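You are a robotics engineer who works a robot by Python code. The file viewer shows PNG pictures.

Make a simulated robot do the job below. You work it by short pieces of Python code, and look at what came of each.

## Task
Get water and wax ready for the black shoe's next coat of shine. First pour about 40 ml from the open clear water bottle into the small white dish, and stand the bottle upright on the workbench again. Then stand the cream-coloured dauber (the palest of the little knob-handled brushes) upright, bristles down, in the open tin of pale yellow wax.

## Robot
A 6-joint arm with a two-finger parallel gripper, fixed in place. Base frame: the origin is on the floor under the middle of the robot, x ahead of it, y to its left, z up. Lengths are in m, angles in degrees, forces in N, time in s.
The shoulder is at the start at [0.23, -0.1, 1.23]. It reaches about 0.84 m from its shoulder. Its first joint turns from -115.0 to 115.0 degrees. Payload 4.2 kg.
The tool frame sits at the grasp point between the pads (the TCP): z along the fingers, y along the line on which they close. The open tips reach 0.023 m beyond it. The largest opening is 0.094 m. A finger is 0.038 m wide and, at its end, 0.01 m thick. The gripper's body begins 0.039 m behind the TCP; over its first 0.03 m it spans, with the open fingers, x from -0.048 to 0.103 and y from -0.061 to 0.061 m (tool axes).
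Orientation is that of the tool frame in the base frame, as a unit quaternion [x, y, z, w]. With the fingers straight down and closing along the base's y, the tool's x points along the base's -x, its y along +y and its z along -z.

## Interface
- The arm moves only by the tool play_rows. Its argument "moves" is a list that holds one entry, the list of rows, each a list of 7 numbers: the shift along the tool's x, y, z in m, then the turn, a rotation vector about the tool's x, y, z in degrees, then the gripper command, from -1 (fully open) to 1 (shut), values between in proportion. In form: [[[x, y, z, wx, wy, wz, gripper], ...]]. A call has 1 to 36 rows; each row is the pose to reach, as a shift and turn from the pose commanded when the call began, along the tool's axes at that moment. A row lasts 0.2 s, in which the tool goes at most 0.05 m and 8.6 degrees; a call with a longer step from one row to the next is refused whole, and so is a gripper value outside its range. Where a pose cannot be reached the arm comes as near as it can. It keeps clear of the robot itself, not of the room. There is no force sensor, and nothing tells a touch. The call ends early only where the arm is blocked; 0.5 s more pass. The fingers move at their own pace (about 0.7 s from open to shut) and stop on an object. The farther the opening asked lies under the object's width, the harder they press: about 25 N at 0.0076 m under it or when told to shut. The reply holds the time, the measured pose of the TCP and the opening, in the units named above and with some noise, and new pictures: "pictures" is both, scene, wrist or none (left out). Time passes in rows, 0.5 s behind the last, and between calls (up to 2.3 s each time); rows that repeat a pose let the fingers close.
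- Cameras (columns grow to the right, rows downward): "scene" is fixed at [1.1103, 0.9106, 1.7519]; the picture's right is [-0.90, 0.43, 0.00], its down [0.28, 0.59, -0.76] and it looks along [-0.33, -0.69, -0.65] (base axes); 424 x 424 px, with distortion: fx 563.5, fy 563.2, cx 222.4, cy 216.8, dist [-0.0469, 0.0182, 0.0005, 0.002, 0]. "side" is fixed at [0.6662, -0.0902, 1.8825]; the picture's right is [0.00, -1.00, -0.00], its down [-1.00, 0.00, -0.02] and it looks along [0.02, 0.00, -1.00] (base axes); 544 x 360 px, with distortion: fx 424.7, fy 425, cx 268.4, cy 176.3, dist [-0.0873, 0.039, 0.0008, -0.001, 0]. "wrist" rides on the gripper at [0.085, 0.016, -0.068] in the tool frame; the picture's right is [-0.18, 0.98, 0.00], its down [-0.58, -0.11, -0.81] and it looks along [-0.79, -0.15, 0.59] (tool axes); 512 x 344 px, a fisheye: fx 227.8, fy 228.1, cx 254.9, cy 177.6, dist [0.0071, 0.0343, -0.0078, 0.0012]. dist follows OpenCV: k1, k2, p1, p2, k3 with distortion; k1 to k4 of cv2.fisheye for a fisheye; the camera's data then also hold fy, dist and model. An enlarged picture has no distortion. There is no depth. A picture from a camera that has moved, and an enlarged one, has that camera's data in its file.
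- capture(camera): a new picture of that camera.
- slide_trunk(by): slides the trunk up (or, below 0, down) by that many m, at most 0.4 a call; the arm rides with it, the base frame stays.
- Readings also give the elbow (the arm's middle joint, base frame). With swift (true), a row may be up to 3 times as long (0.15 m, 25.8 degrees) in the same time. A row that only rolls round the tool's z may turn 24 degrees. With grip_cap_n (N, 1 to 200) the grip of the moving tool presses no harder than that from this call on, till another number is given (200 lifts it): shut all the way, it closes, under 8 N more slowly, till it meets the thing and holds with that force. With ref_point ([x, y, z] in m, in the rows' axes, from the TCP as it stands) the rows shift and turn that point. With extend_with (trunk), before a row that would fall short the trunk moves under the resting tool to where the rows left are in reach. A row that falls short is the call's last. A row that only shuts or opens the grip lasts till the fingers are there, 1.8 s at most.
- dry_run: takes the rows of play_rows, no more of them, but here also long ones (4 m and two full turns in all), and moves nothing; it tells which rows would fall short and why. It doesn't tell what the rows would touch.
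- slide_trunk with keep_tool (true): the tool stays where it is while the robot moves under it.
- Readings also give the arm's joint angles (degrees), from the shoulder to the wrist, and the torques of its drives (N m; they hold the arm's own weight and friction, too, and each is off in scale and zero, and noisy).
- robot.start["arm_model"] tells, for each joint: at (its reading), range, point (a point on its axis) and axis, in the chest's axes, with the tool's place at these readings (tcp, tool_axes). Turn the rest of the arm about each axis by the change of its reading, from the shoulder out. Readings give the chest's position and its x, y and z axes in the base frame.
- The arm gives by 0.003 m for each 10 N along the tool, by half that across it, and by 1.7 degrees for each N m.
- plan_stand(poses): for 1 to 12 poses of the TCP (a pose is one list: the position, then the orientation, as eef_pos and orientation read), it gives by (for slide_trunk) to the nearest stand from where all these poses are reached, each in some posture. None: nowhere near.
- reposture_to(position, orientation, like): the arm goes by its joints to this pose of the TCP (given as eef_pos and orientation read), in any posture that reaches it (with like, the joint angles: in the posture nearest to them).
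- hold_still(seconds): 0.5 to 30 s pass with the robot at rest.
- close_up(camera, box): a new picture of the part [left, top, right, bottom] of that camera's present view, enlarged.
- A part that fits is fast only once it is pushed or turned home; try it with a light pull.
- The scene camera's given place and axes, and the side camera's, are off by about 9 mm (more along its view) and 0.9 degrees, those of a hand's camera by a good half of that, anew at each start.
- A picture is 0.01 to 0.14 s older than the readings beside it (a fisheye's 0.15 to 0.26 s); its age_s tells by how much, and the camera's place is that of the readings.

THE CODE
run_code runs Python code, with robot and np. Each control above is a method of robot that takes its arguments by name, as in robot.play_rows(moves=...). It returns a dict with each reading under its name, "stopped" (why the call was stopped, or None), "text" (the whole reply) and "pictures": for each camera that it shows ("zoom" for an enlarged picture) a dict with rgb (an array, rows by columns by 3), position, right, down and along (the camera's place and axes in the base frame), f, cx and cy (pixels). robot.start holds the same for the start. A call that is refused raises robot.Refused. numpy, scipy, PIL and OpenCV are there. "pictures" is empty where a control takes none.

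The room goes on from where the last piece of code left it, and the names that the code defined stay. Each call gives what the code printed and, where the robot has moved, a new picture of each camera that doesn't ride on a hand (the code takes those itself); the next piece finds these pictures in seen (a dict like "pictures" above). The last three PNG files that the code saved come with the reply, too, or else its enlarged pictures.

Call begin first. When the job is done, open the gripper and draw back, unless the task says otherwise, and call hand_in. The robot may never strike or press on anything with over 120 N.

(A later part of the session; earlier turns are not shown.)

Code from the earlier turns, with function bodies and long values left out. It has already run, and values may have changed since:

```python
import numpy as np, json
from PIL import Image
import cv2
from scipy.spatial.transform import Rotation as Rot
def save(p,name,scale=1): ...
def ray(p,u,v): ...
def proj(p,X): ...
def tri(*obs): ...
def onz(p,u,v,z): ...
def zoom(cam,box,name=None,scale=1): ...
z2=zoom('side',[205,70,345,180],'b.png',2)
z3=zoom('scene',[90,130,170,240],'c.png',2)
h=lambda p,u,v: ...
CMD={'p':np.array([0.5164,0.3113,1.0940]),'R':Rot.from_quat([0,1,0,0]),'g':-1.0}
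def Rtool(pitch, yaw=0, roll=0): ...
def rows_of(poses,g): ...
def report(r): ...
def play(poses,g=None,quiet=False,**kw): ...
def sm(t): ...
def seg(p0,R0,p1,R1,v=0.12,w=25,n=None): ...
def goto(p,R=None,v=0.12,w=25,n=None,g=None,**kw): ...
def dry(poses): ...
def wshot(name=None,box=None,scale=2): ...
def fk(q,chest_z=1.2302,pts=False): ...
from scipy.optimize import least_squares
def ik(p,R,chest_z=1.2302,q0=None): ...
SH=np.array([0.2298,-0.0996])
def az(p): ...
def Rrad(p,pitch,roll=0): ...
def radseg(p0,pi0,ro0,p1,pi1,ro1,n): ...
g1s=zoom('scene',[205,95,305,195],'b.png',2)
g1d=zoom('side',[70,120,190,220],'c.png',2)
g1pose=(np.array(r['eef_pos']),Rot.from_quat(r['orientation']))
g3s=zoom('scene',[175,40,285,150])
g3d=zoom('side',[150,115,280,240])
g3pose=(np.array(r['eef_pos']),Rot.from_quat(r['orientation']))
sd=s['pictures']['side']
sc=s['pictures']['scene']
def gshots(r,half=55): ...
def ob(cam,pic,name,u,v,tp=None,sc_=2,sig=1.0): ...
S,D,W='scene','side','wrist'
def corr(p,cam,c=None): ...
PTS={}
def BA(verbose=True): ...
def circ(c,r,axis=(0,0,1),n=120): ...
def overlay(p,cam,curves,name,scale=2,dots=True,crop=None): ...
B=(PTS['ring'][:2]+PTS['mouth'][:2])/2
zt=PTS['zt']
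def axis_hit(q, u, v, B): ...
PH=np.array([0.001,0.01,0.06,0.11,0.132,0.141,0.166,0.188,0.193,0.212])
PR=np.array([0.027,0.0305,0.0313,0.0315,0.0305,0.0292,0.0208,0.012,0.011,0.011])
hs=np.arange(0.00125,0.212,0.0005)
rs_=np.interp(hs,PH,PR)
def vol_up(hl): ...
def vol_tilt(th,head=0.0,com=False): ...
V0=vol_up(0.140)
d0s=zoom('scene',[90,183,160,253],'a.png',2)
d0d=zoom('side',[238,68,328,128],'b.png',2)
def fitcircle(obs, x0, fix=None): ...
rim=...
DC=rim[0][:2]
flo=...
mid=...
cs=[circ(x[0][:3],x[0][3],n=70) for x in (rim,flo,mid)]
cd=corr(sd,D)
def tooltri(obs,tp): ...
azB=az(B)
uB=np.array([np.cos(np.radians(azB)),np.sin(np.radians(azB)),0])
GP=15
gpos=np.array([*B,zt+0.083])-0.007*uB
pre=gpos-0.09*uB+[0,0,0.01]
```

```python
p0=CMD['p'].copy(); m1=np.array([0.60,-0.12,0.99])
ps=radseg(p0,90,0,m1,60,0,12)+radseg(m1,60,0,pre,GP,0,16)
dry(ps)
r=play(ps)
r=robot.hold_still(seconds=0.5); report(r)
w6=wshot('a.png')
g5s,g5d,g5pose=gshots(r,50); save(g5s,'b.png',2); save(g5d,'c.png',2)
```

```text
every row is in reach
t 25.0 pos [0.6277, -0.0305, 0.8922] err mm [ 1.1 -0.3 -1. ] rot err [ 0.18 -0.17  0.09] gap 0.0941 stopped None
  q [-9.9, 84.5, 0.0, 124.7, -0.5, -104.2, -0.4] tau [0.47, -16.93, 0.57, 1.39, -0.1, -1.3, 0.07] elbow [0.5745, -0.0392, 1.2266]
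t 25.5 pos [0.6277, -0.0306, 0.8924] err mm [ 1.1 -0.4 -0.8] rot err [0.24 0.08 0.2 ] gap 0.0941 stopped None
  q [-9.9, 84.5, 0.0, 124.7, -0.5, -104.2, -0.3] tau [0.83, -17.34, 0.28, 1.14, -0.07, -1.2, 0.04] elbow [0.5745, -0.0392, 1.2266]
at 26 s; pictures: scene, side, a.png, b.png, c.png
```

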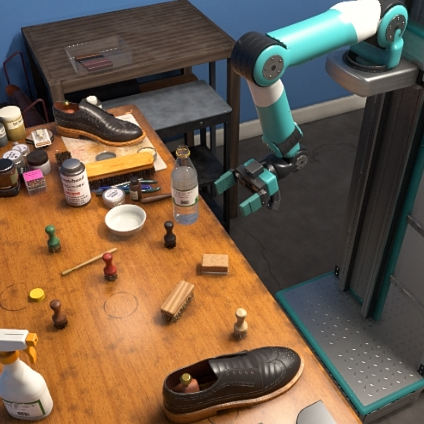

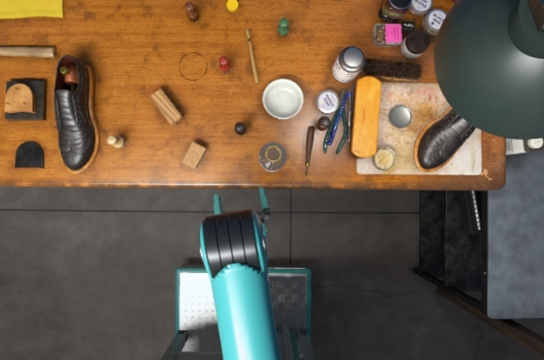

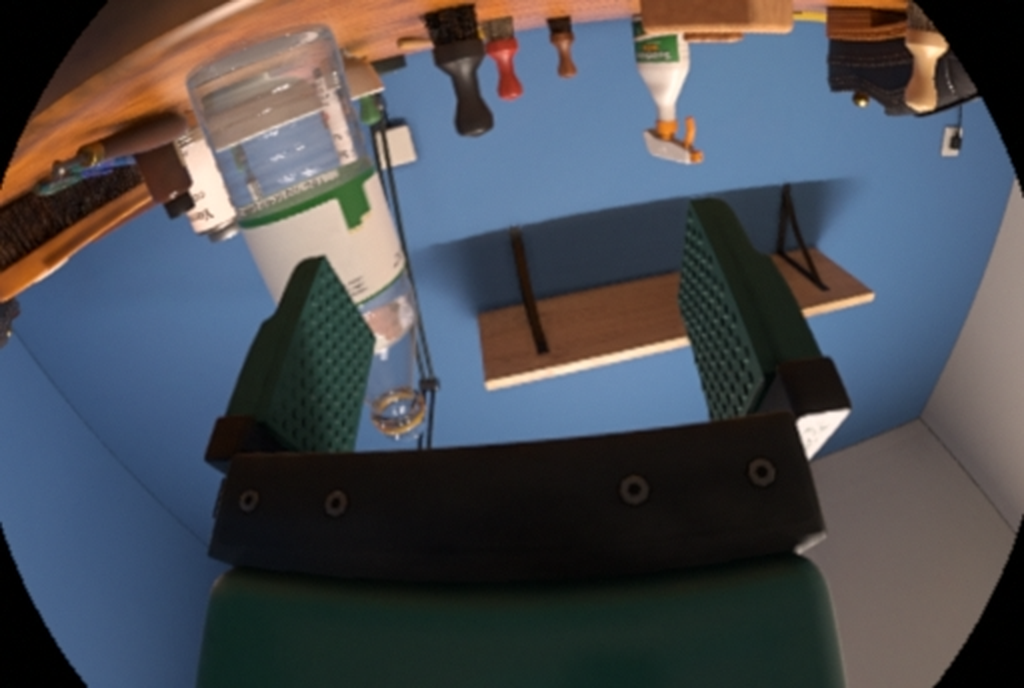

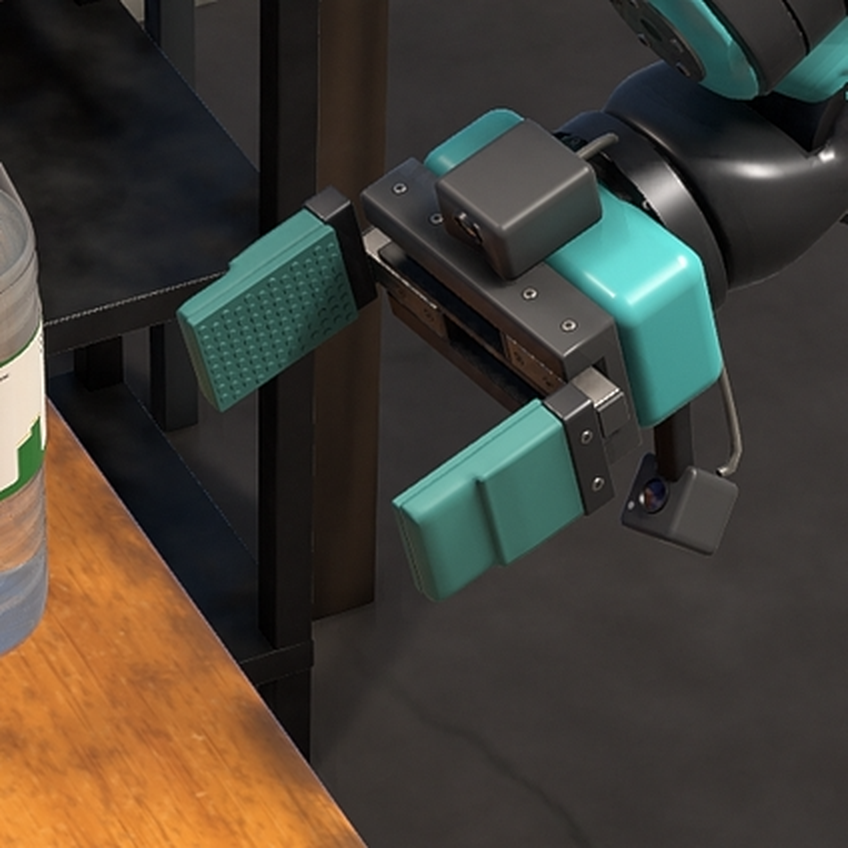

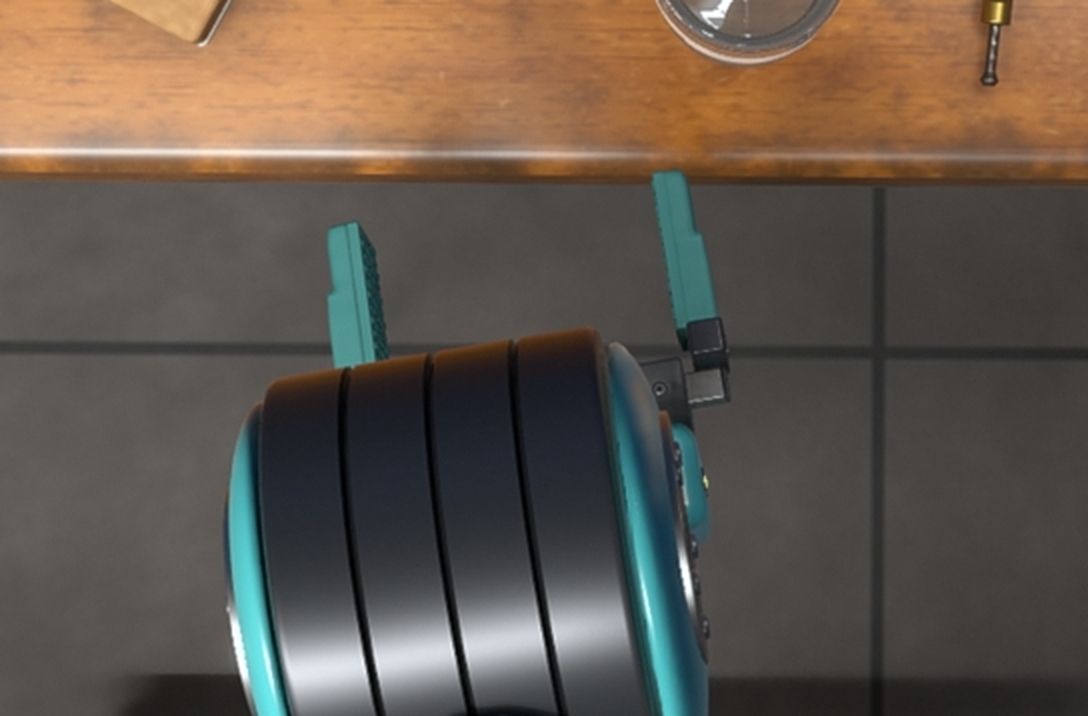

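```python
r=robot.hold_still(seconds=2); report(r)
cur_d=robot.capture(camera='side')['pictures']['side']; cur_s=robot.capture(camera='scene')['pictures']['scene']
df=np.abs(cur_d['rgb'].astype(int)-sd['rgb'].astype(int)).sum(2)
df2=np.abs(cur_s['rgb'].astype(int)-sc['rgb'].astype(int)).sum(2)
im=np.zeros((424,544+424),np.uint8); im[:360,:544]=np.clip(df*2,0,255); im[:,544:]=np.clip(df2*2,0,255)
Image.fromarray(im).save('c.png')
b1s=zoom('scene',[140,138,232,230],'a.png',2); b1d=zoom('side',[205,80,345,185],'b.png',2)
```

```text
t 27.5 pos [0.6277, -0.0306, 0.8925] err mm [ 1.1 -0.4 -0.7] rot err [0.24 0.08 0.2 ] gap 0.0941 stopped None
  q [-9.9, 84.5, 0.0, 124.7, -0.5, -104.2, -0.3] tau [0.43, -17.02, -0.14, 1.26, -0.11, -1.26, 0.09] elbow [0.5745, -0.0392, 1.2266]
at 28 s; pictures: scene, side, c.png, a.png, b.png
```

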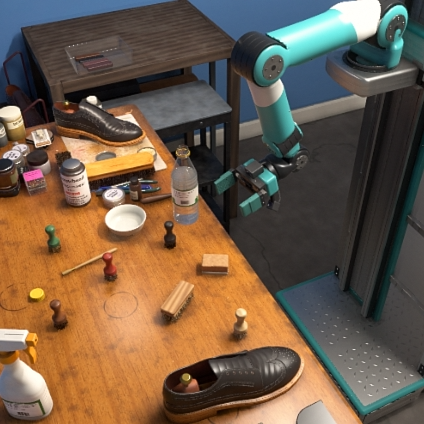

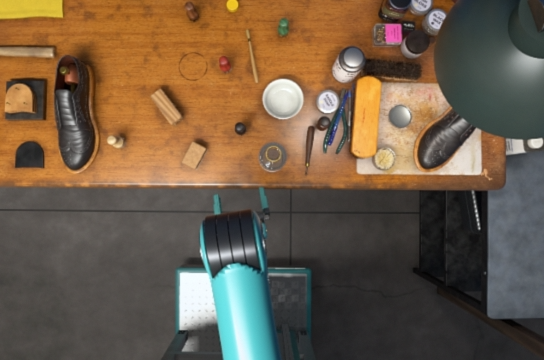

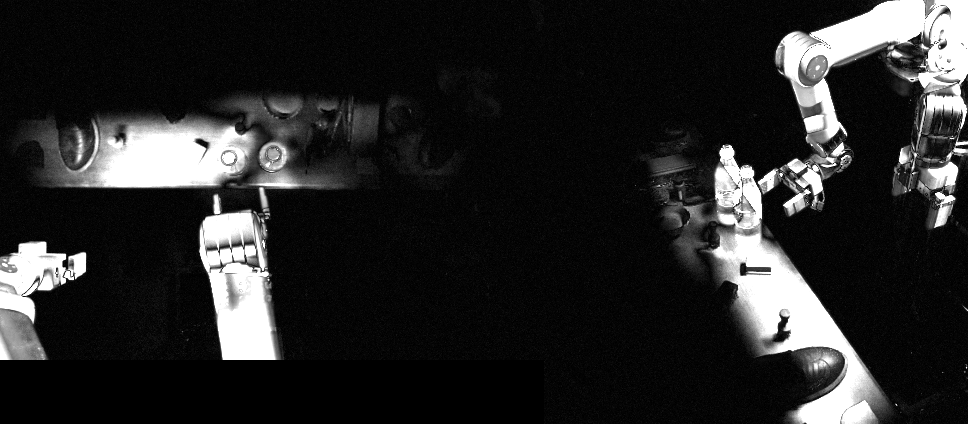

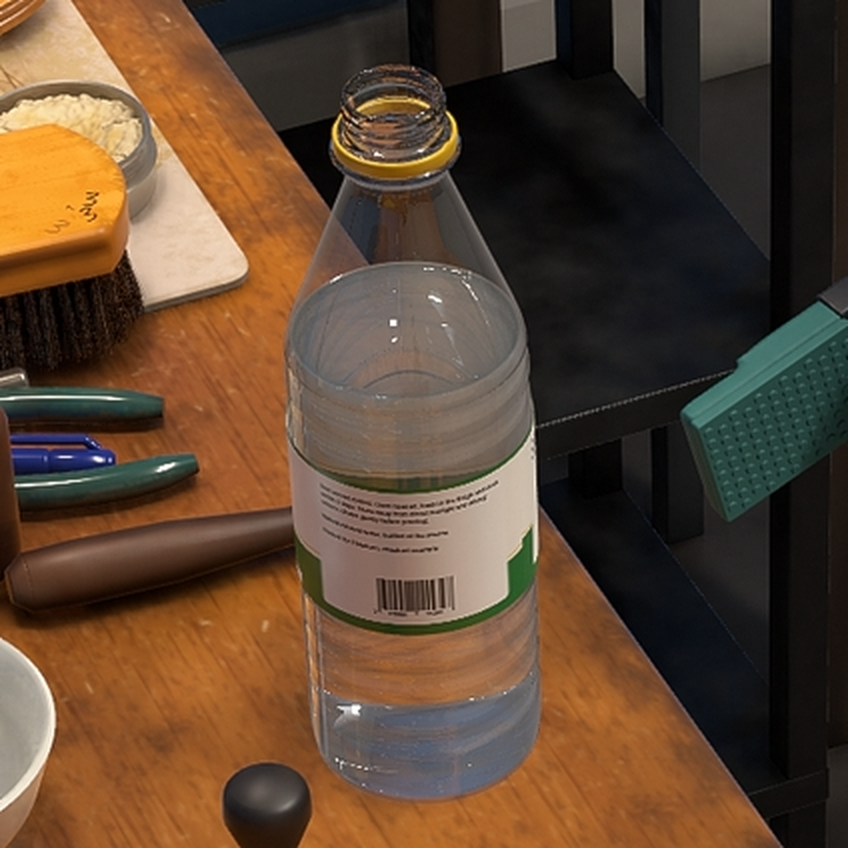

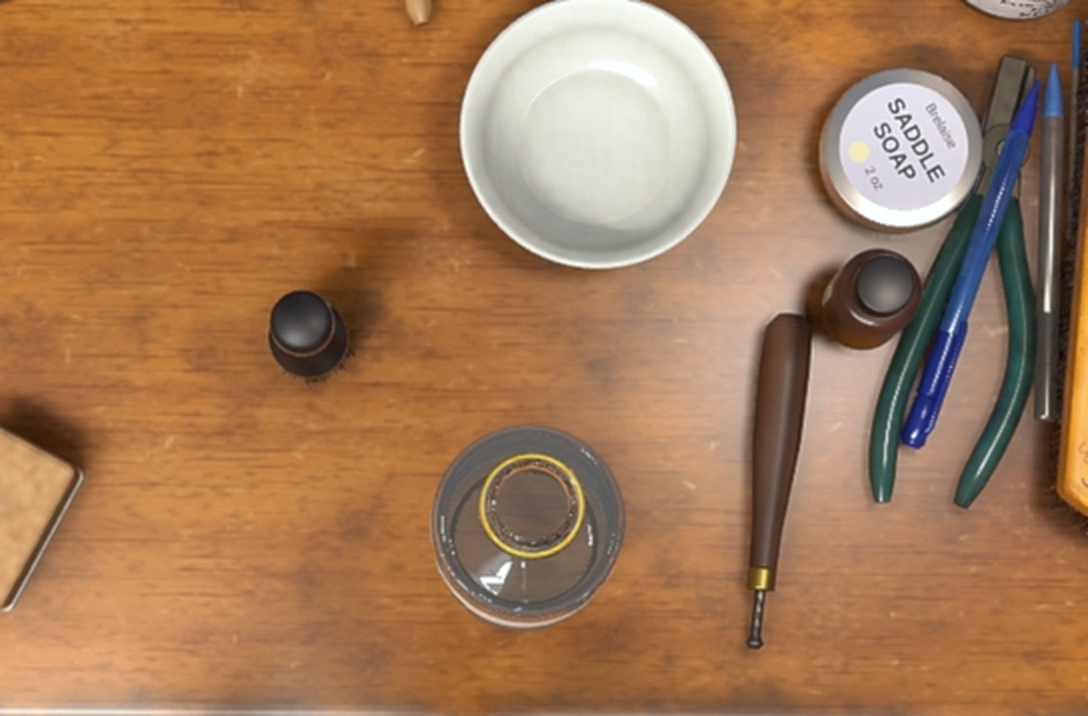

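```python
for n,u,v in [('G_mo',400,188),('G_mi',436,218),('G_pi',530,293),('G_po',569,325),('G_fa',586,437),('G_fb',597,484)]: ob(S,g5s,n,u,v,g5pose,2,1.0)
ob(D,g5d,'G_mo',659,388,g5pose,2,1.0)
ob(S,b1s,'ring2',395,139); ob(D,b1d,'ring2',532,505); ob(W,w6,'ring2',398,411)
ob(W,w6,'dauber',921,108,sig=2)
BA(False); zt=PTS['zt']; print(PTS['ring'],PTS['ring2'],PTS['dish'])
B_old=B.copy(); B=PTS['ring2'][:2].copy()
q=corr(b1s,S)
for uv in [(341,95),(446,95),(286,420),(537,420),(312,700),(540,700),(292,330),(524,325)]: print(uv,axis_hit(q,*uv,B))
azB=az(B); uB=np.array([np.cos(np.radians(azB)),np.sin(np.radians(azB)),0])
gpos=np.array([*B,zt+0.083])-0.007*uB
pre=gpos-0.075*uB+[0,0,0.005]
print(gpos,pre)
p0=CMD['p'].copy(); m=pre-0.025*uB
r=play(radseg(p0,GP,0,m,GP,0,8)+radseg(m,GP,0,pre,GP,0,4))
w7=wshot()
cs=[circ([*B,zt+hh],rr,n=60) for hh,rr in [(0.0,0.028),(0.058,0.0325),(0.140,0.0293),(0.2125,0.013)]]
overlay(w7,W,cs,'a.png')
b2d=zoom('side',[215,130,335,215]); overlay(b2d,D,cs,'b.png')
b2s=zoom('scene',[140,138,232,230]); overlay(b2s,S,cs,'c.png')
```

```text
scene [-4.8  4.2  4. ] [-0.68 -0.05 -0.14]
side [-2.4  1.9  5.5] [ 0.17  0.46 -0.27]
wrist [0.3 1.8 2.2] [ 0.2  -0.18  0.21]
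table 0.7989 +- 0.0011
[ 0.72296795 -0.01227142  0.99884626] [ 0.73166583 -0.10467188  0.99829381] [ 0.88085189 -0.13069045  0.8331843 ]
(341, 95) (0.0129, 0.2134)
(446, 95) (-0.0133, 0.2119)
(286, 420) (0.0325, 0.1127)
(537, 420) (-0.0333, 0.1085)
(312, 700) (0.0311, 0.0153)
(540, 700) (-0.0315, 0.0108)
(292, 330) (0.0293, 0.1417)
(524, 325) (-0.0308, 0.1397)
[ 0.72466619 -0.10460115  0.88187063] [ 0.64967002 -0.10384323  0.88687063]
t 30.4 pos [0.6493, -0.1038, 0.8865] err mm [-0.4  0.  -0.4] rot err [ 0.17  0.11 -0.14] gap 0.0941 stopped None
  q [0.6, 84.3, 0.0, 121.6, -0.4, -100.7, -0.5] tau [0.97, -18.16, -0.04, 1.09, 0.01, -1.27, 0.09] elbow [0.5812, -0.1067, 1.23]
at 30 s; pictures: scene, side, a.png, b.png, c.png
```

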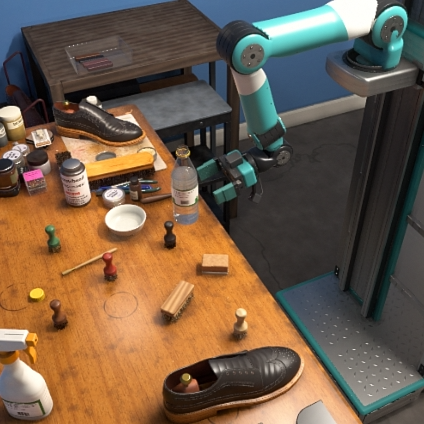

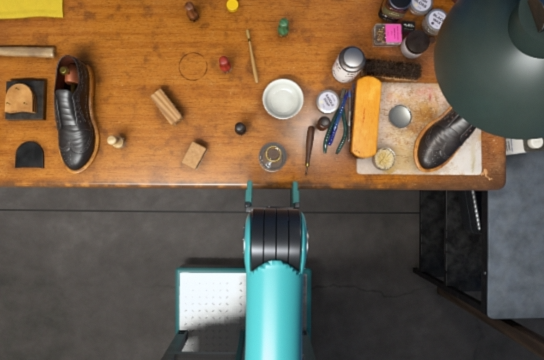

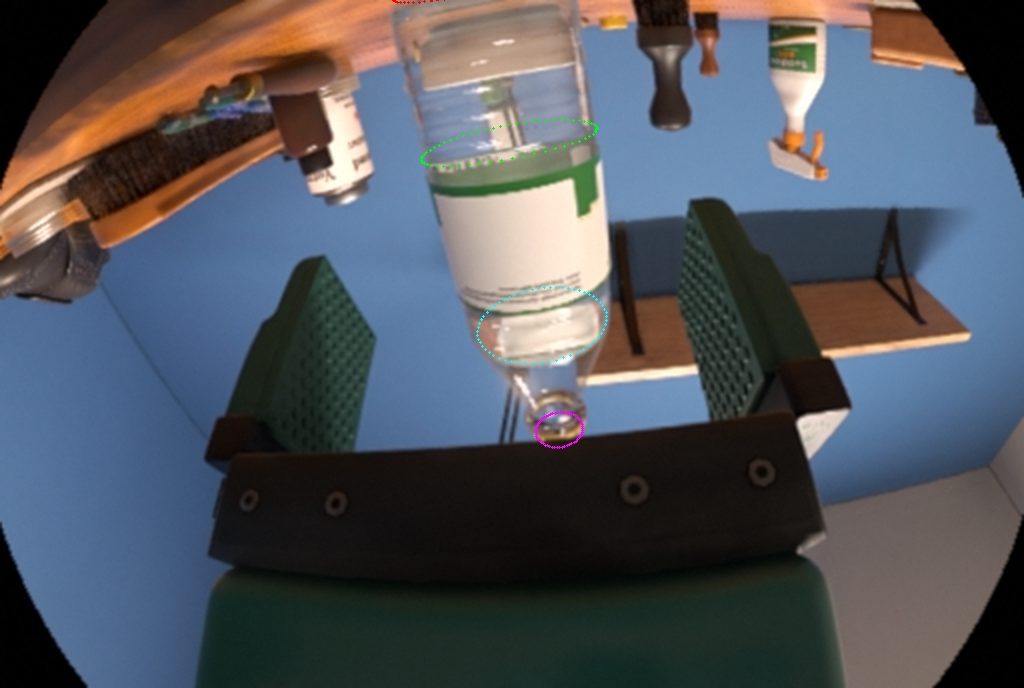

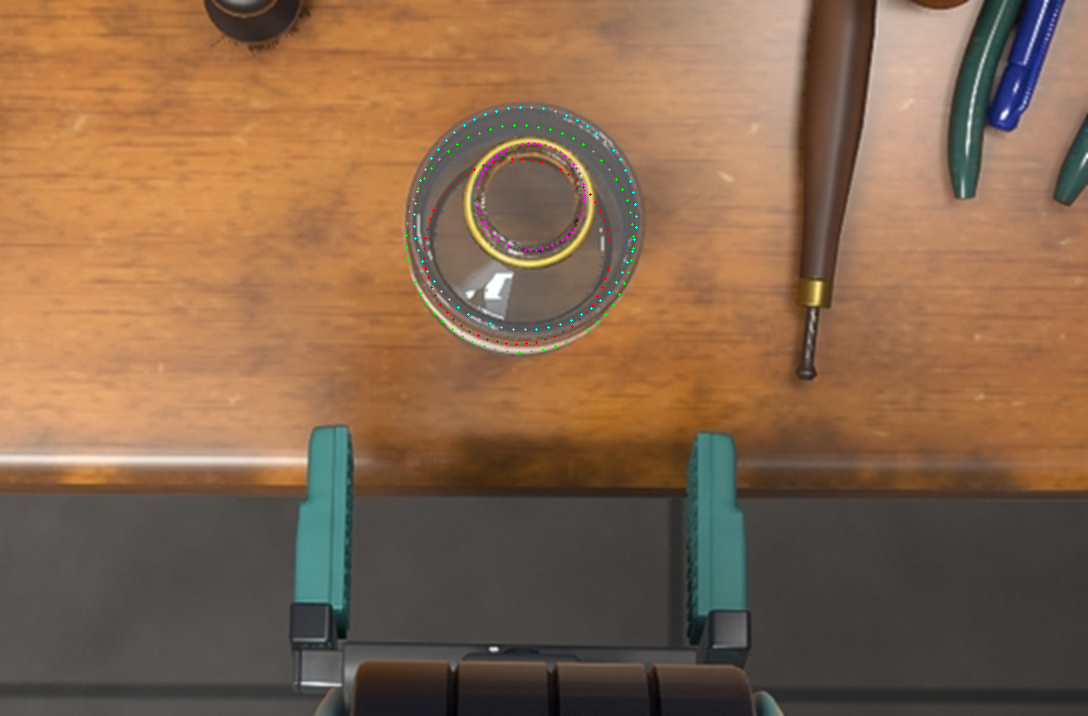

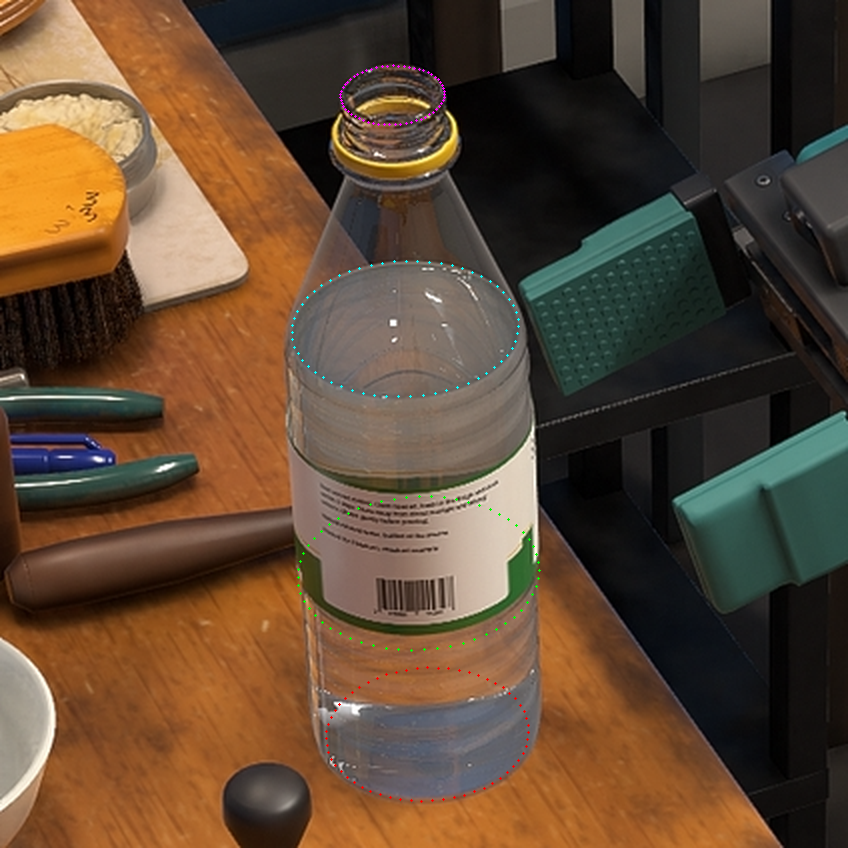

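```python
p0=CMD['p'].copy()
r=play(radseg(p0,GP,0,gpos,GP,0,10))
w8=wshot(); overlay(w8,W,cs,'a.png')
b3d=zoom('side',[215,130,335,215]); overlay(b3d,D,cs[2:],'b.png')
b3s=zoom('scene',[140,138,232,230]); overlay(b3s,S,cs[2:],'c.png')
```

```text
t 32.9 pos [0.724, -0.1046, 0.8819] err mm [-0.7  0.   0. ] rot err [ 0.08  0.27 -0.07] gap 0.0941 stopped None
  q [0.7, 82.4, 0.0, 109.5, -1.7, -86.6, -1.8] tau [0.98, -18.94, 0.46, -0.54, -0.02, -1.17, 0.05] elbow [0.5814, -0.1059, 1.2395]
at 33 s; pictures: scene, side, a.png, b.png, c.png
```

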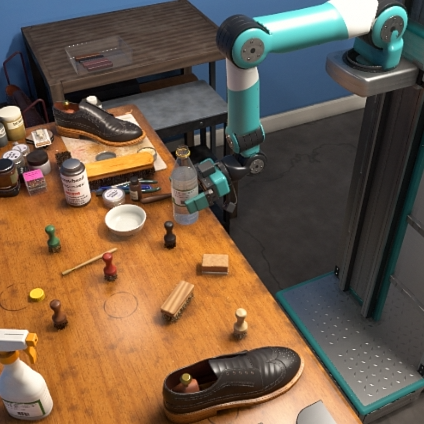

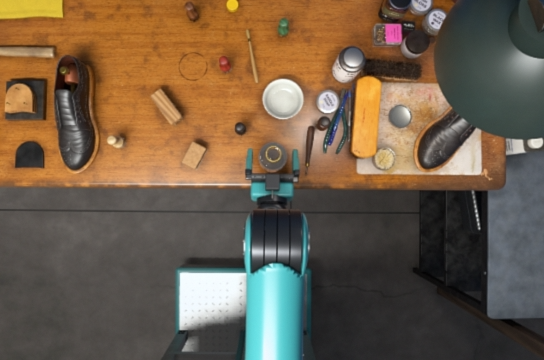

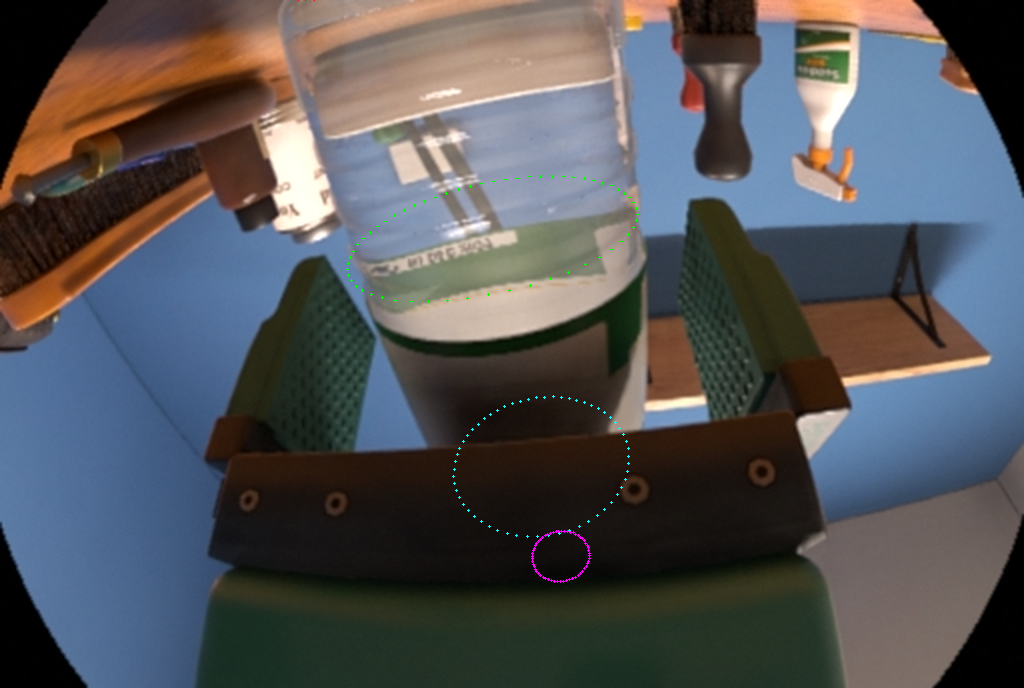

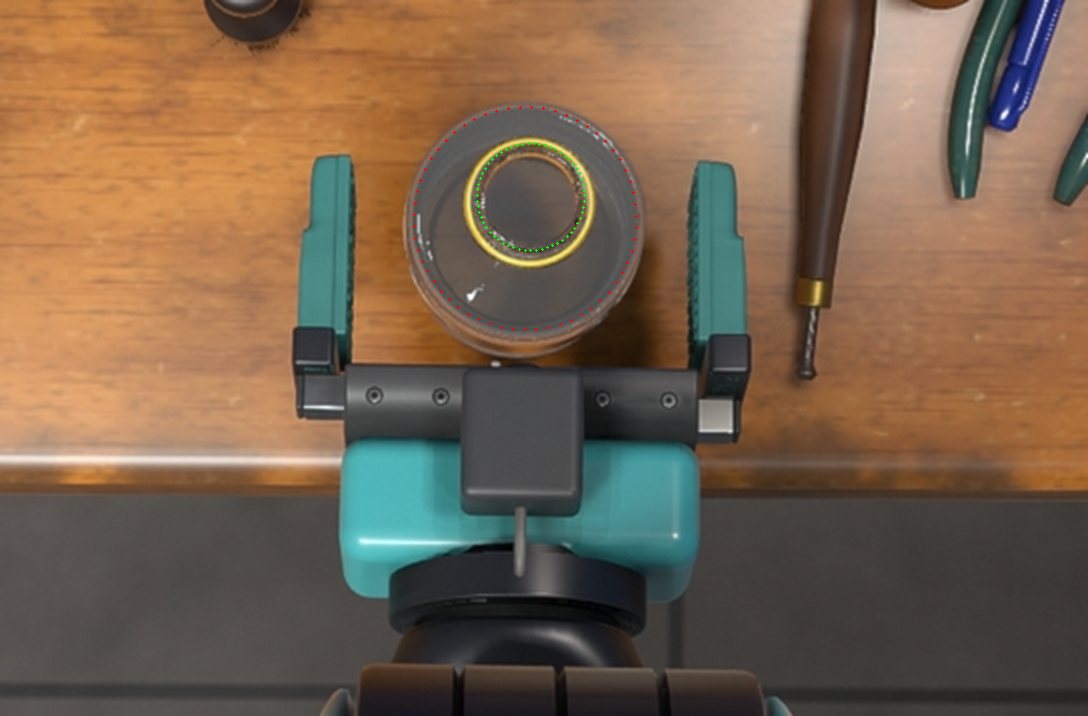

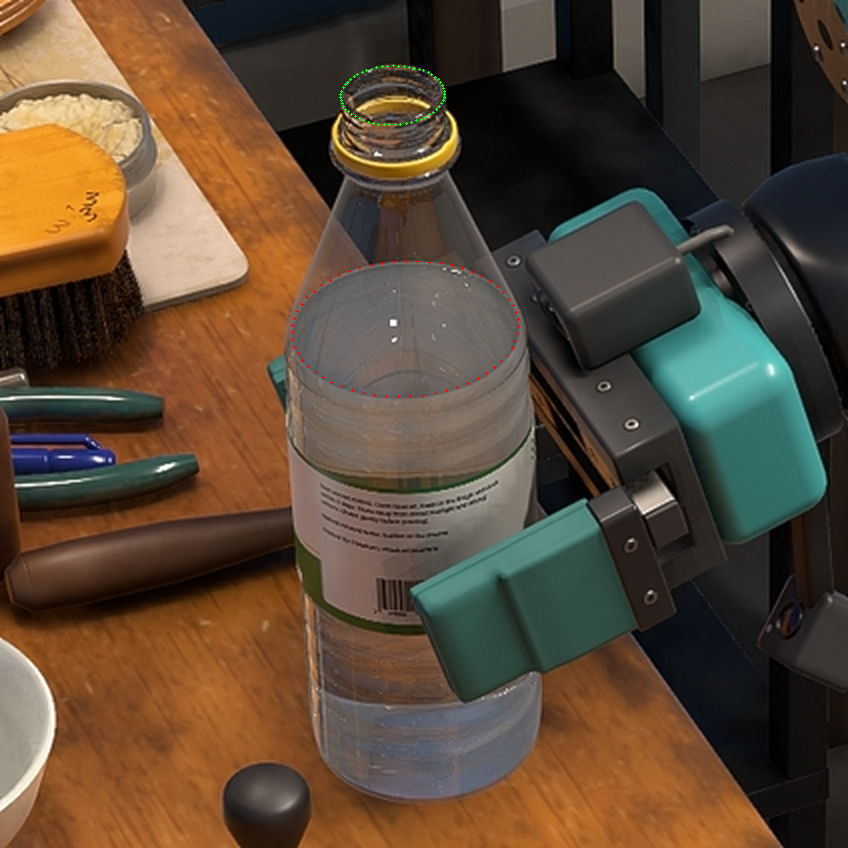

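```python
g6pose=(np.array(r['eef_pos']),Rot.from_quat(r['orientation']))
for n,u,v in [('G_po',375,395),('G_pi',441,396),('G_mi',603,399),('G_mo',669,400)]: ob(D,b3d,n,u,v,g6pose)
for n,u,v in [('G_mo',514,261),('G_pi',603,386),('G_po',631,424),('G_fa',630,545),('G_fb',650,597)]: ob(S,b3s,n,u,v,g6pose)
gg=lambda gap: 1-2*gap/0.0941
here=(CMD['p'].copy(),CMD['R'])
gs=[gg(x) for x in (0.084,0.076,0.072,0.068,0.064,0.060,0.056,0.05,0.05,0.05)]
r=play([here]*len(gs),gs,grip_cap_n=20)
grasp_pose=(np.array(r['eef_pos']),Rot.from_quat(r['orientation'])); grasp_cmd=here
b4s=zoom('scene',[140,138,232,230]); overlay(b4s,S,cs[2:],'a.png')
r=play(radseg(here[0],GP,0,here[0]+[0,0,0.02],GP,0,6))
r=robot.hold_still(seconds=0.5); report(r)
b5s=zoom('scene',[140,132,232,224]); dz=np.array(r['eef_pos'])-grasp_pose[0]
overlay(b5s,S,[c+dz for c in cs],'b.png')
b5d=zoom('side',[215,130,335,215]); overlay(b5d,D,[c+dz for c in cs[2:]],'c.png')
w9=wshot()
```

```text
t 35.4 pos [0.7244, -0.1049, 0.8817] err mm [-0.3 -0.3 -0.2] rot err [0.15 0.11 0.03] gap 0.061 stopped None
  q [0.7, 82.4, 0.0, 109.3, -1.5, -86.7, -1.5] tau [1.04, -18.98, 0.21, -1.26, -0.24, -1.24, 0.04] elbow [0.5814, -0.1059, 1.2395]
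t 36.8 pos [0.7257, -0.1041, 0.901] err mm [ 1.   0.5 -0.9] rot err [ 0.08  0.2  -0.07] gap 0.0609 stopped None
  q [0.7, 79.3, 0.0, 112.4, -0.7, -86.5, -0.8] tau [0.28, -21.48, 0.12, -1.55, 0.02, -1.88, 0.03] elbow [0.5798, -0.1049, 1.2603]
t 37.3 pos [0.7259, -0.1041, 0.901] err mm [ 1.2  0.5 -0.9] rot err [ 0.08  0.11 -0.07] gap 0.0609 stopped None
  q [0.7, 79.3, 0.0, 112.4, -0.7, -86.5, -0.8] tau [0.36, -20.61, 0.53, -1.89, -0.13, -2.06, 0.02] elbow [0.5798, -0.1049, 1.2603]
at 37 s; pictures: scene, side, a.png, b.png, c.png
```

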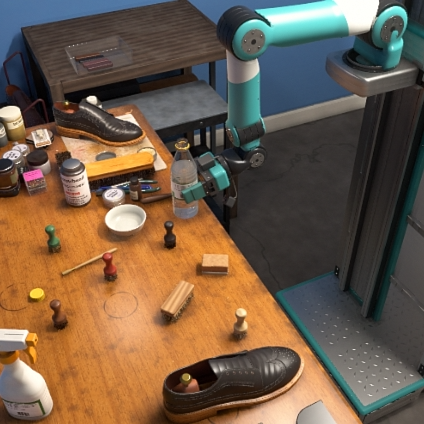

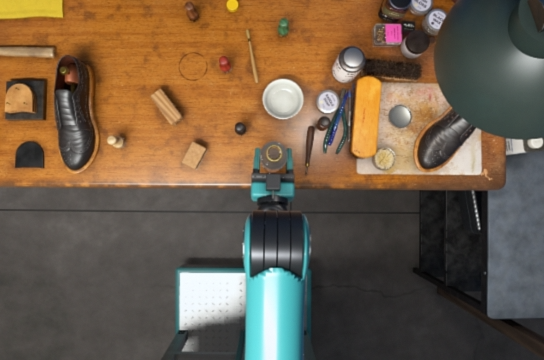

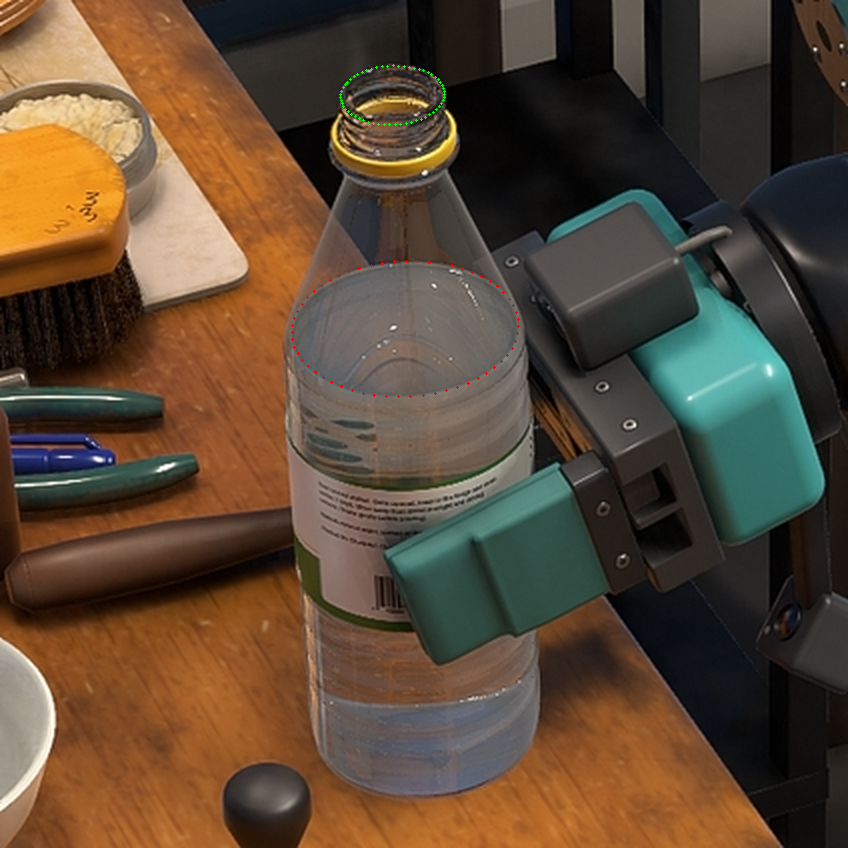

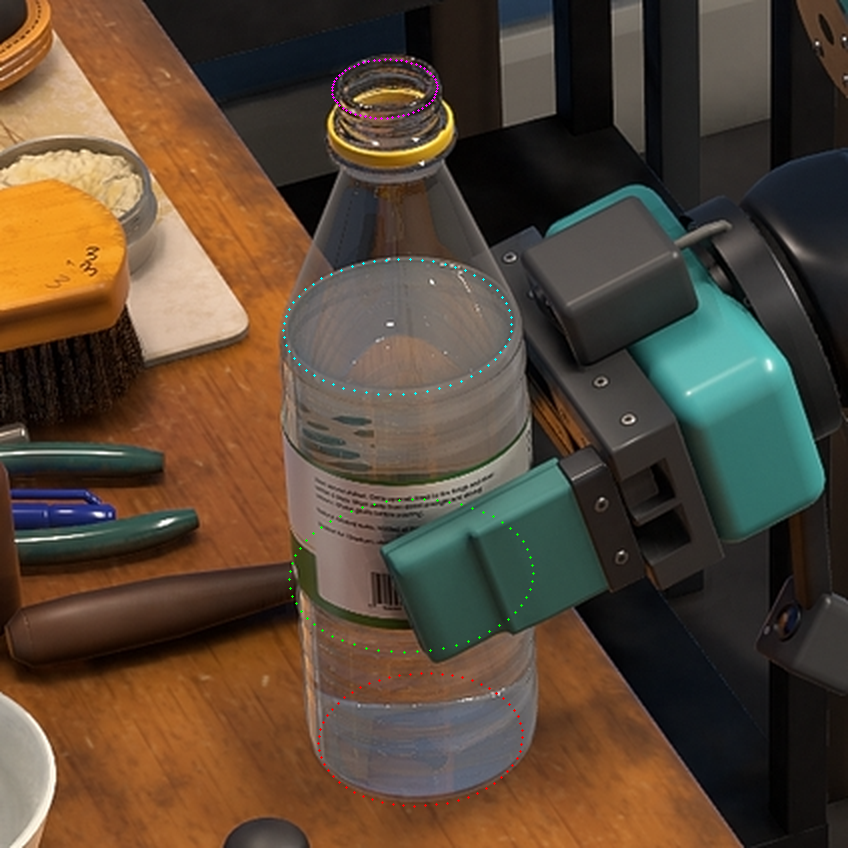

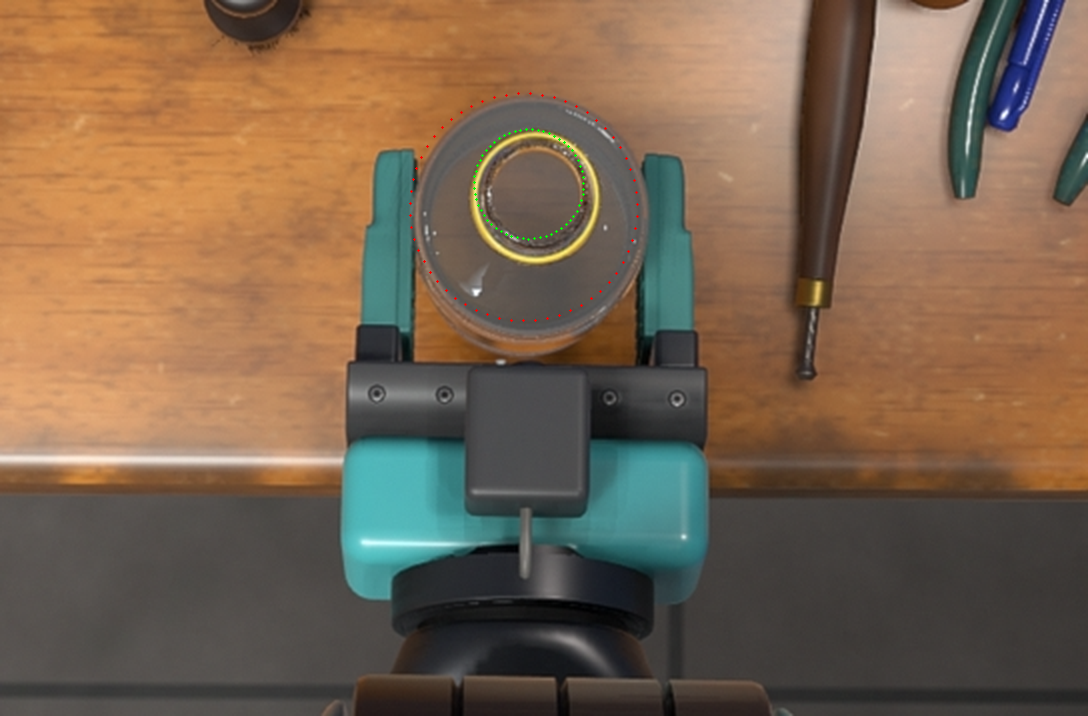

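```python
BA(False); zt=PTS['zt']
rim=fitcircle([(S,d0s,[(182,440),(678,400),(460,259),(400,585),(270,312),(600,535)]),(D,d0d,[(304,370),(783,370),(544,131),(544,609)])],[0.88,-0.132,0.834,0.05]); print(rim)
flo=fitcircle([(S,d0s,[(308,530),(460,428),(380,445),(585,495),(340,473)]),(D,d0d,[(406,400),(670,400),(540,264),(440,304),(540,533)])],[*rim[0][:2],0.806,0.028]); print(flo)
mid=fitcircle([(S,d0s,[(460,345),(235,490),(320,380),(610,400)]),(D,d0d,[(343,390),(738,390),(544,189)])],[*rim[0][:2],0.818,0.04]); print(mid)
DC=rim[0][:2]; azD=az(DC); radD=np.linalg.norm(DC-SH); radB=np.linalg.norm(B-SH); ZT0=gpos[2]-0.083
LIPBACK=0.008
def bottle_pose(th):
    t=np.radians(th); a=np.array([np.sin(t),np.cos(t)]); n=np.array([np.cos(t),-np.sin(t)])
    zb=ZT0+0.02-0.004*sm(min(th/60,1))+0.031*np.sin(t)
    k=sm(min(th/62,1))
    t2=np.radians(max(th,62))
    rad=radB*(1-k)+k*(radD-LIPBACK-0.2125*np.sin(t2)-0.011*np.cos(t2))
    base=np.array([rad,zb]); lip=base+0.2125*a+0.011*n
    if lip[1]<ZT0+0.078: base[1]+=ZT0+0.078-lip[1]; lip[1]=ZT0+0.078
    tcp=base+0.083*a-0.007*n
    y=azB+(azD-azB)*sm(min(th/40,1)); u=np.array([np.cos(np.radians(y)),np.sin(np.radians(y))])
    P=lambda v:np.array([*(SH+u*v[0]),v[1]])
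    return P(tcp),Rtool(GP+th,y),P(lip),P(base)
for th in (0,15,30,45,62,70,75,78,81): 
    b=bottle_pose(th); print(th,b[0].round(3),'lip',b[2].round(3),'base',b[3].round(3),ik(b[0],b[1])[0])
def tilt_rows(a,b,n): return [bottle_pose(a+(b-a)*sm(i/n))[:2] for i in range(1,n+1)]
# bottle model in the tool frame
def bottle_curves(pose,rings=((0.003,0.028),(0.058,0.0325),(0.141,0.030),(0.1995,0.0158),(0.2125,0.013))):
    out=[]
    for hh,rr in rings:
        c=circ([*B,ZT0+hh],rr,n=50); out.append(pose[0]+pose[1].apply(grasp_cmd[1].inv().apply(c-grasp_cmd[0])))
    return out
d1d=zoom('side',[238,68,328,128]); print('dish moved?',np.abs(cv2.phaseCorrelate(d0d['rgb'][40:330,130:420,2].astype(np.float32),d1d['rgb'][40:330,130:420,2].astype(np.float32))[0]))
ps=tilt_rows(0,62,36); dry(ps)
r=play(ps); TH=62
r=robot.hold_still(seconds=1); report(r)
def meas(r): return (np.array(r['eef_pos']),Rot.from_quat(r['orientation']))
c1s=zoom('scene',[90,140,225,250]); overlay(c1s,S,bottle_curves(meas(r)),'a.png')
c1d=zoom('side',[225,65,335,175]); overlay(c1d,D,bottle_curves(meas(r))[2:],'b.png')
```

```text
scene [-5.2  4.4  5.7] [-0.67 -0.03 -0.12]
side [-2.6  1.4  6.3] [ 0.15  0.46 -0.25]
wrist [0.6 1.7 2.2] [ 0.2  -0.19  0.22]
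table 0.7992 +- 0.0008
(array([ 0.8806, -0.1311,  0.8341,  0.0503]), array([-0.2, -0.9,  0.9, -0.9,  0.7,  2.8, -0.6, -0.4,  0. , -0.5]))
(array([ 0.8804, -0.131 ,  0.8065,  0.0287]), array([-0.3,  0.2,  0.5, -0.4, -0.7, -1.1, -0.5,  0.5,  0.9,  1. ]))
(array([ 0.8811, -0.1313,  0.8181,  0.0415]), array([ 0.7, -1. ,  0.6, -1.5,  1. ,  0.8, -0.3]))
0 [ 0.725 -0.105  0.902] lip [ 0.743 -0.105  1.031] base [ 0.732 -0.105  0.819] [ 6.000e-01  7.940e+01  0.000e+00  1.122e+02 -1.000e-01 -8.660e+01
 -1.000e-01]
15 [ 0.739 -0.111  0.908] lip [ 0.79  -0.112  1.029] base [ 0.724 -0.111  0.826] [  1.3  71.1   0.  113.2   0.  -64.3   0. ]
30 [ 0.742 -0.121  0.908] lip [ 0.823 -0.125  1.011] base [ 0.707 -0.12   0.832] [  2.4  65.8   0.  111.    0.  -41.8   0. ]
45 [ 0.743 -0.124  0.901] lip [ 0.847 -0.129  0.98 ] base [ 0.689 -0.122  0.837] [  2.8  63.8   0.  105.1   0.  -18.9   0. ]
62 [ 0.75  -0.125  0.887] lip [ 0.873 -0.131  0.932] base [ 0.68  -0.121  0.842] [ 2.8 66.5  0.  92.4  0.   8.1  0. ]
70 [ 0.745 -0.125  0.879] lip [ 0.873 -0.131  0.906] base [ 0.669 -0.121  0.844] [ 2.8 68.8  0.  86.9  0.  19.3  0. ]
75 [ 0.743 -0.124  0.873] lip [ 0.873 -0.131  0.889] base [ 0.665 -0.121  0.845] [ 2.8 70.8  0.  82.6  0.  26.6  0. ]
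78 [ 0.742 -0.124  0.869] lip [ 0.873 -0.131  0.879] base [ 0.663 -0.121  0.845] [ 2.8 72.2  0.  79.7 -0.  31.1  0. ]
81 [ 0.742 -0.124  0.874] lip [ 0.873 -0.131  0.877] base [ 0.661 -0.12   0.854] [ 2.8 72.5  0.  77.5 -0.  36.   0. ]
dish moved? [0.01347141 0.02971011]
every row is in reach
t 44.8 pos [0.7505, -0.1253, 0.8859] err mm [ 0.5 -0.5 -1.5] rot err [ 0.03 -0.44  0.11] gap 0.0609 stopped None
  q [2.8, 66.5, 0.0, 92.7, -0.1, 7.5, 0.2] tau [0.48, -23.63, 0.12, -5.16, -0.1, -0.57, 0.03] elbow [0.5634, -0.116, 1.3326]
t 45.8 pos [0.7505, -0.1253, 0.8861] err mm [ 0.5 -0.5 -1.3] rot err [ 0.03 -0.44  0.11] gap 0.0609 stopped None
  q [2.8, 66.5, 0.0, 92.7, -0.1, 7.5, 0.2] tau [0.12, -23.82, 0.18, -5.17, -0.04, -0.47, 0.03] elbow [0.5634, -0.116, 1.3326]
at 46 s; pictures: scene, side, a.png, b.png
```

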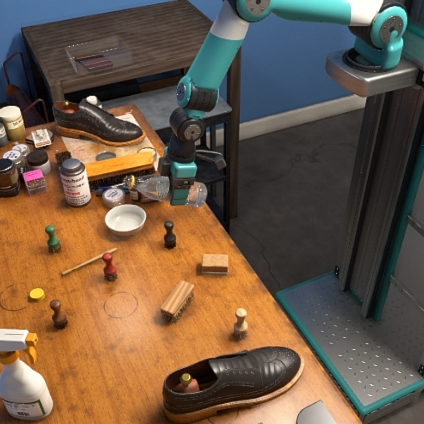

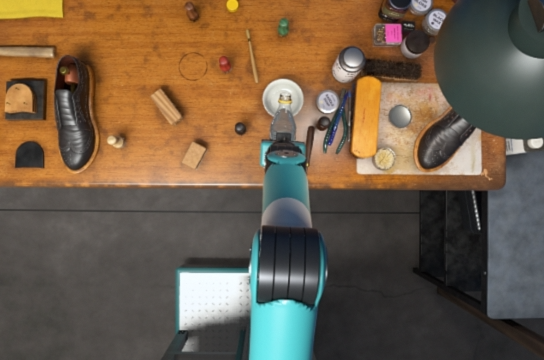

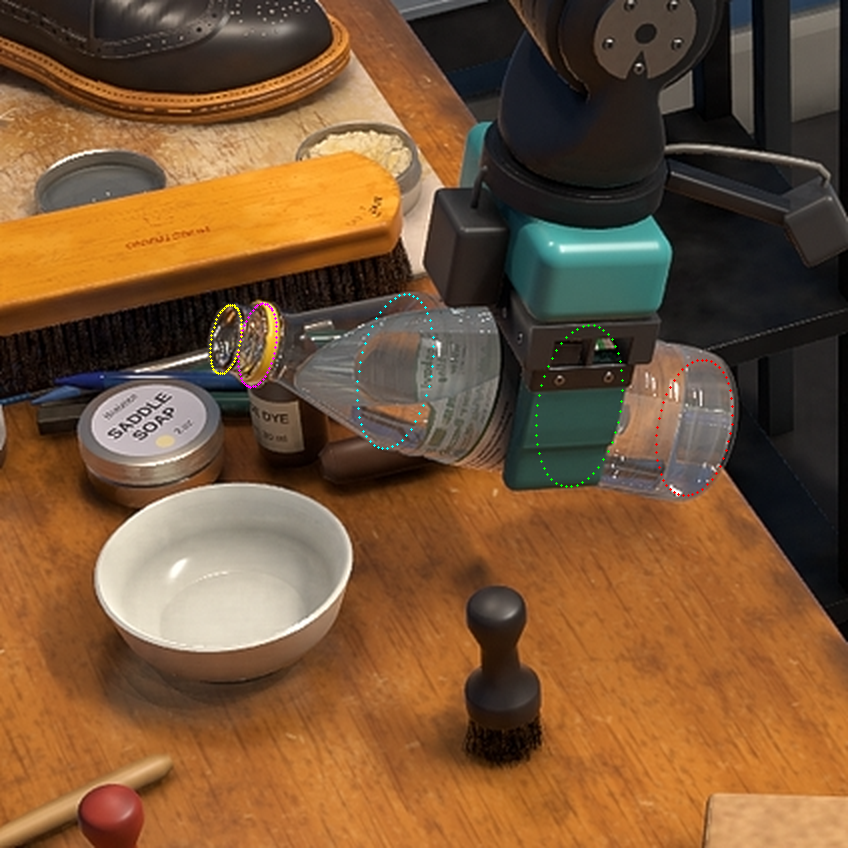

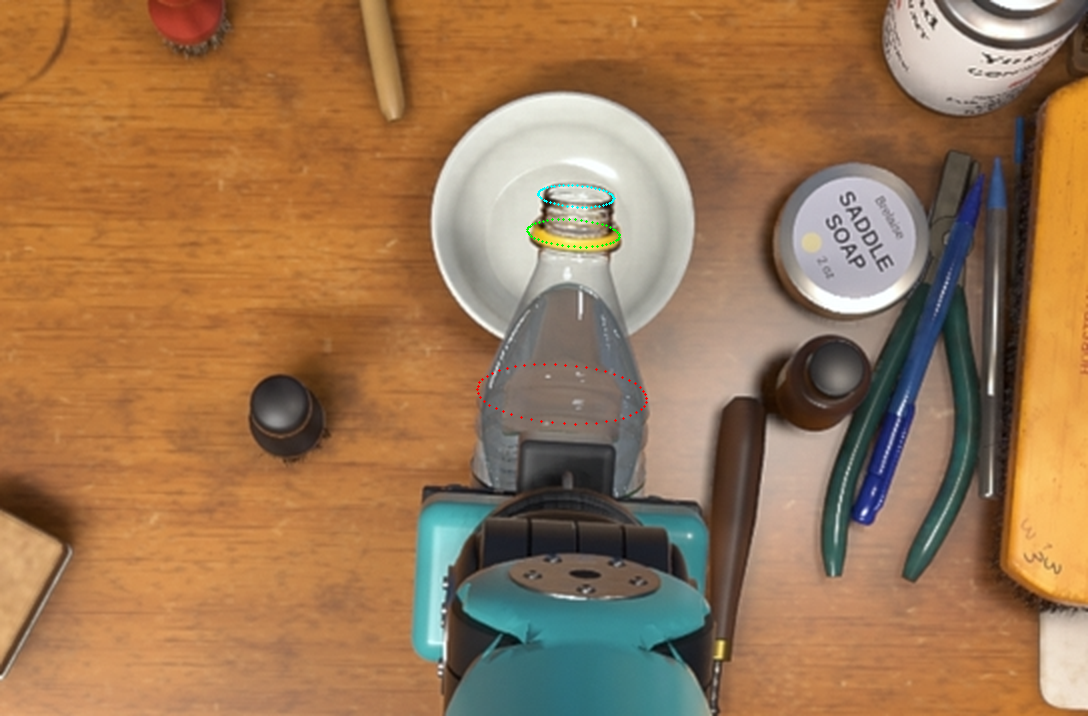

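```python
def actual_tilt(r):
    R=Rot.from_quat(r['orientation']); a=R.apply(grasp_pose[1].inv().apply([0,0,1])); q=r['joint angles']
    return round(float(np.degrees(np.arccos(a[2]))),2), round(q[1]+q[3]+q[5]-105,2)
def tilt_to(th,n,hold=1.0):
    global TH
    r=play(tilt_rows(TH,th,n),quiet=True); TH=th
    if hold: r=robot.hold_still(seconds=hold)
    report(r); print('tilt',th,actual_tilt(r)); return r
def look():
    a=zoom('scene',[92,172,164,244],'a.png',2); b=zoom('side',[238,68,328,128],'b.png',2); return a,b
r=tilt_to(72,16)
L=look()
```

```text
t 50.5 pos [0.7433, -0.1249, 0.8763] err mm [-0.7 -0.4 -0.4] rot err [-0.3  -0.09  0.22] gap 0.0609 stopped None
  q [2.9, 69.4, 0.0, 85.5, -0.3, 22.1, 0.1] tau [0.28, -23.78, 0.18, -5.69, -0.07, -0.19, 0.03] elbow [0.569, -0.1189, 1.3186]
tilt 72 (71.8, 72.0)
at 51 s; pictures: scene, side, a.png, b.png
```

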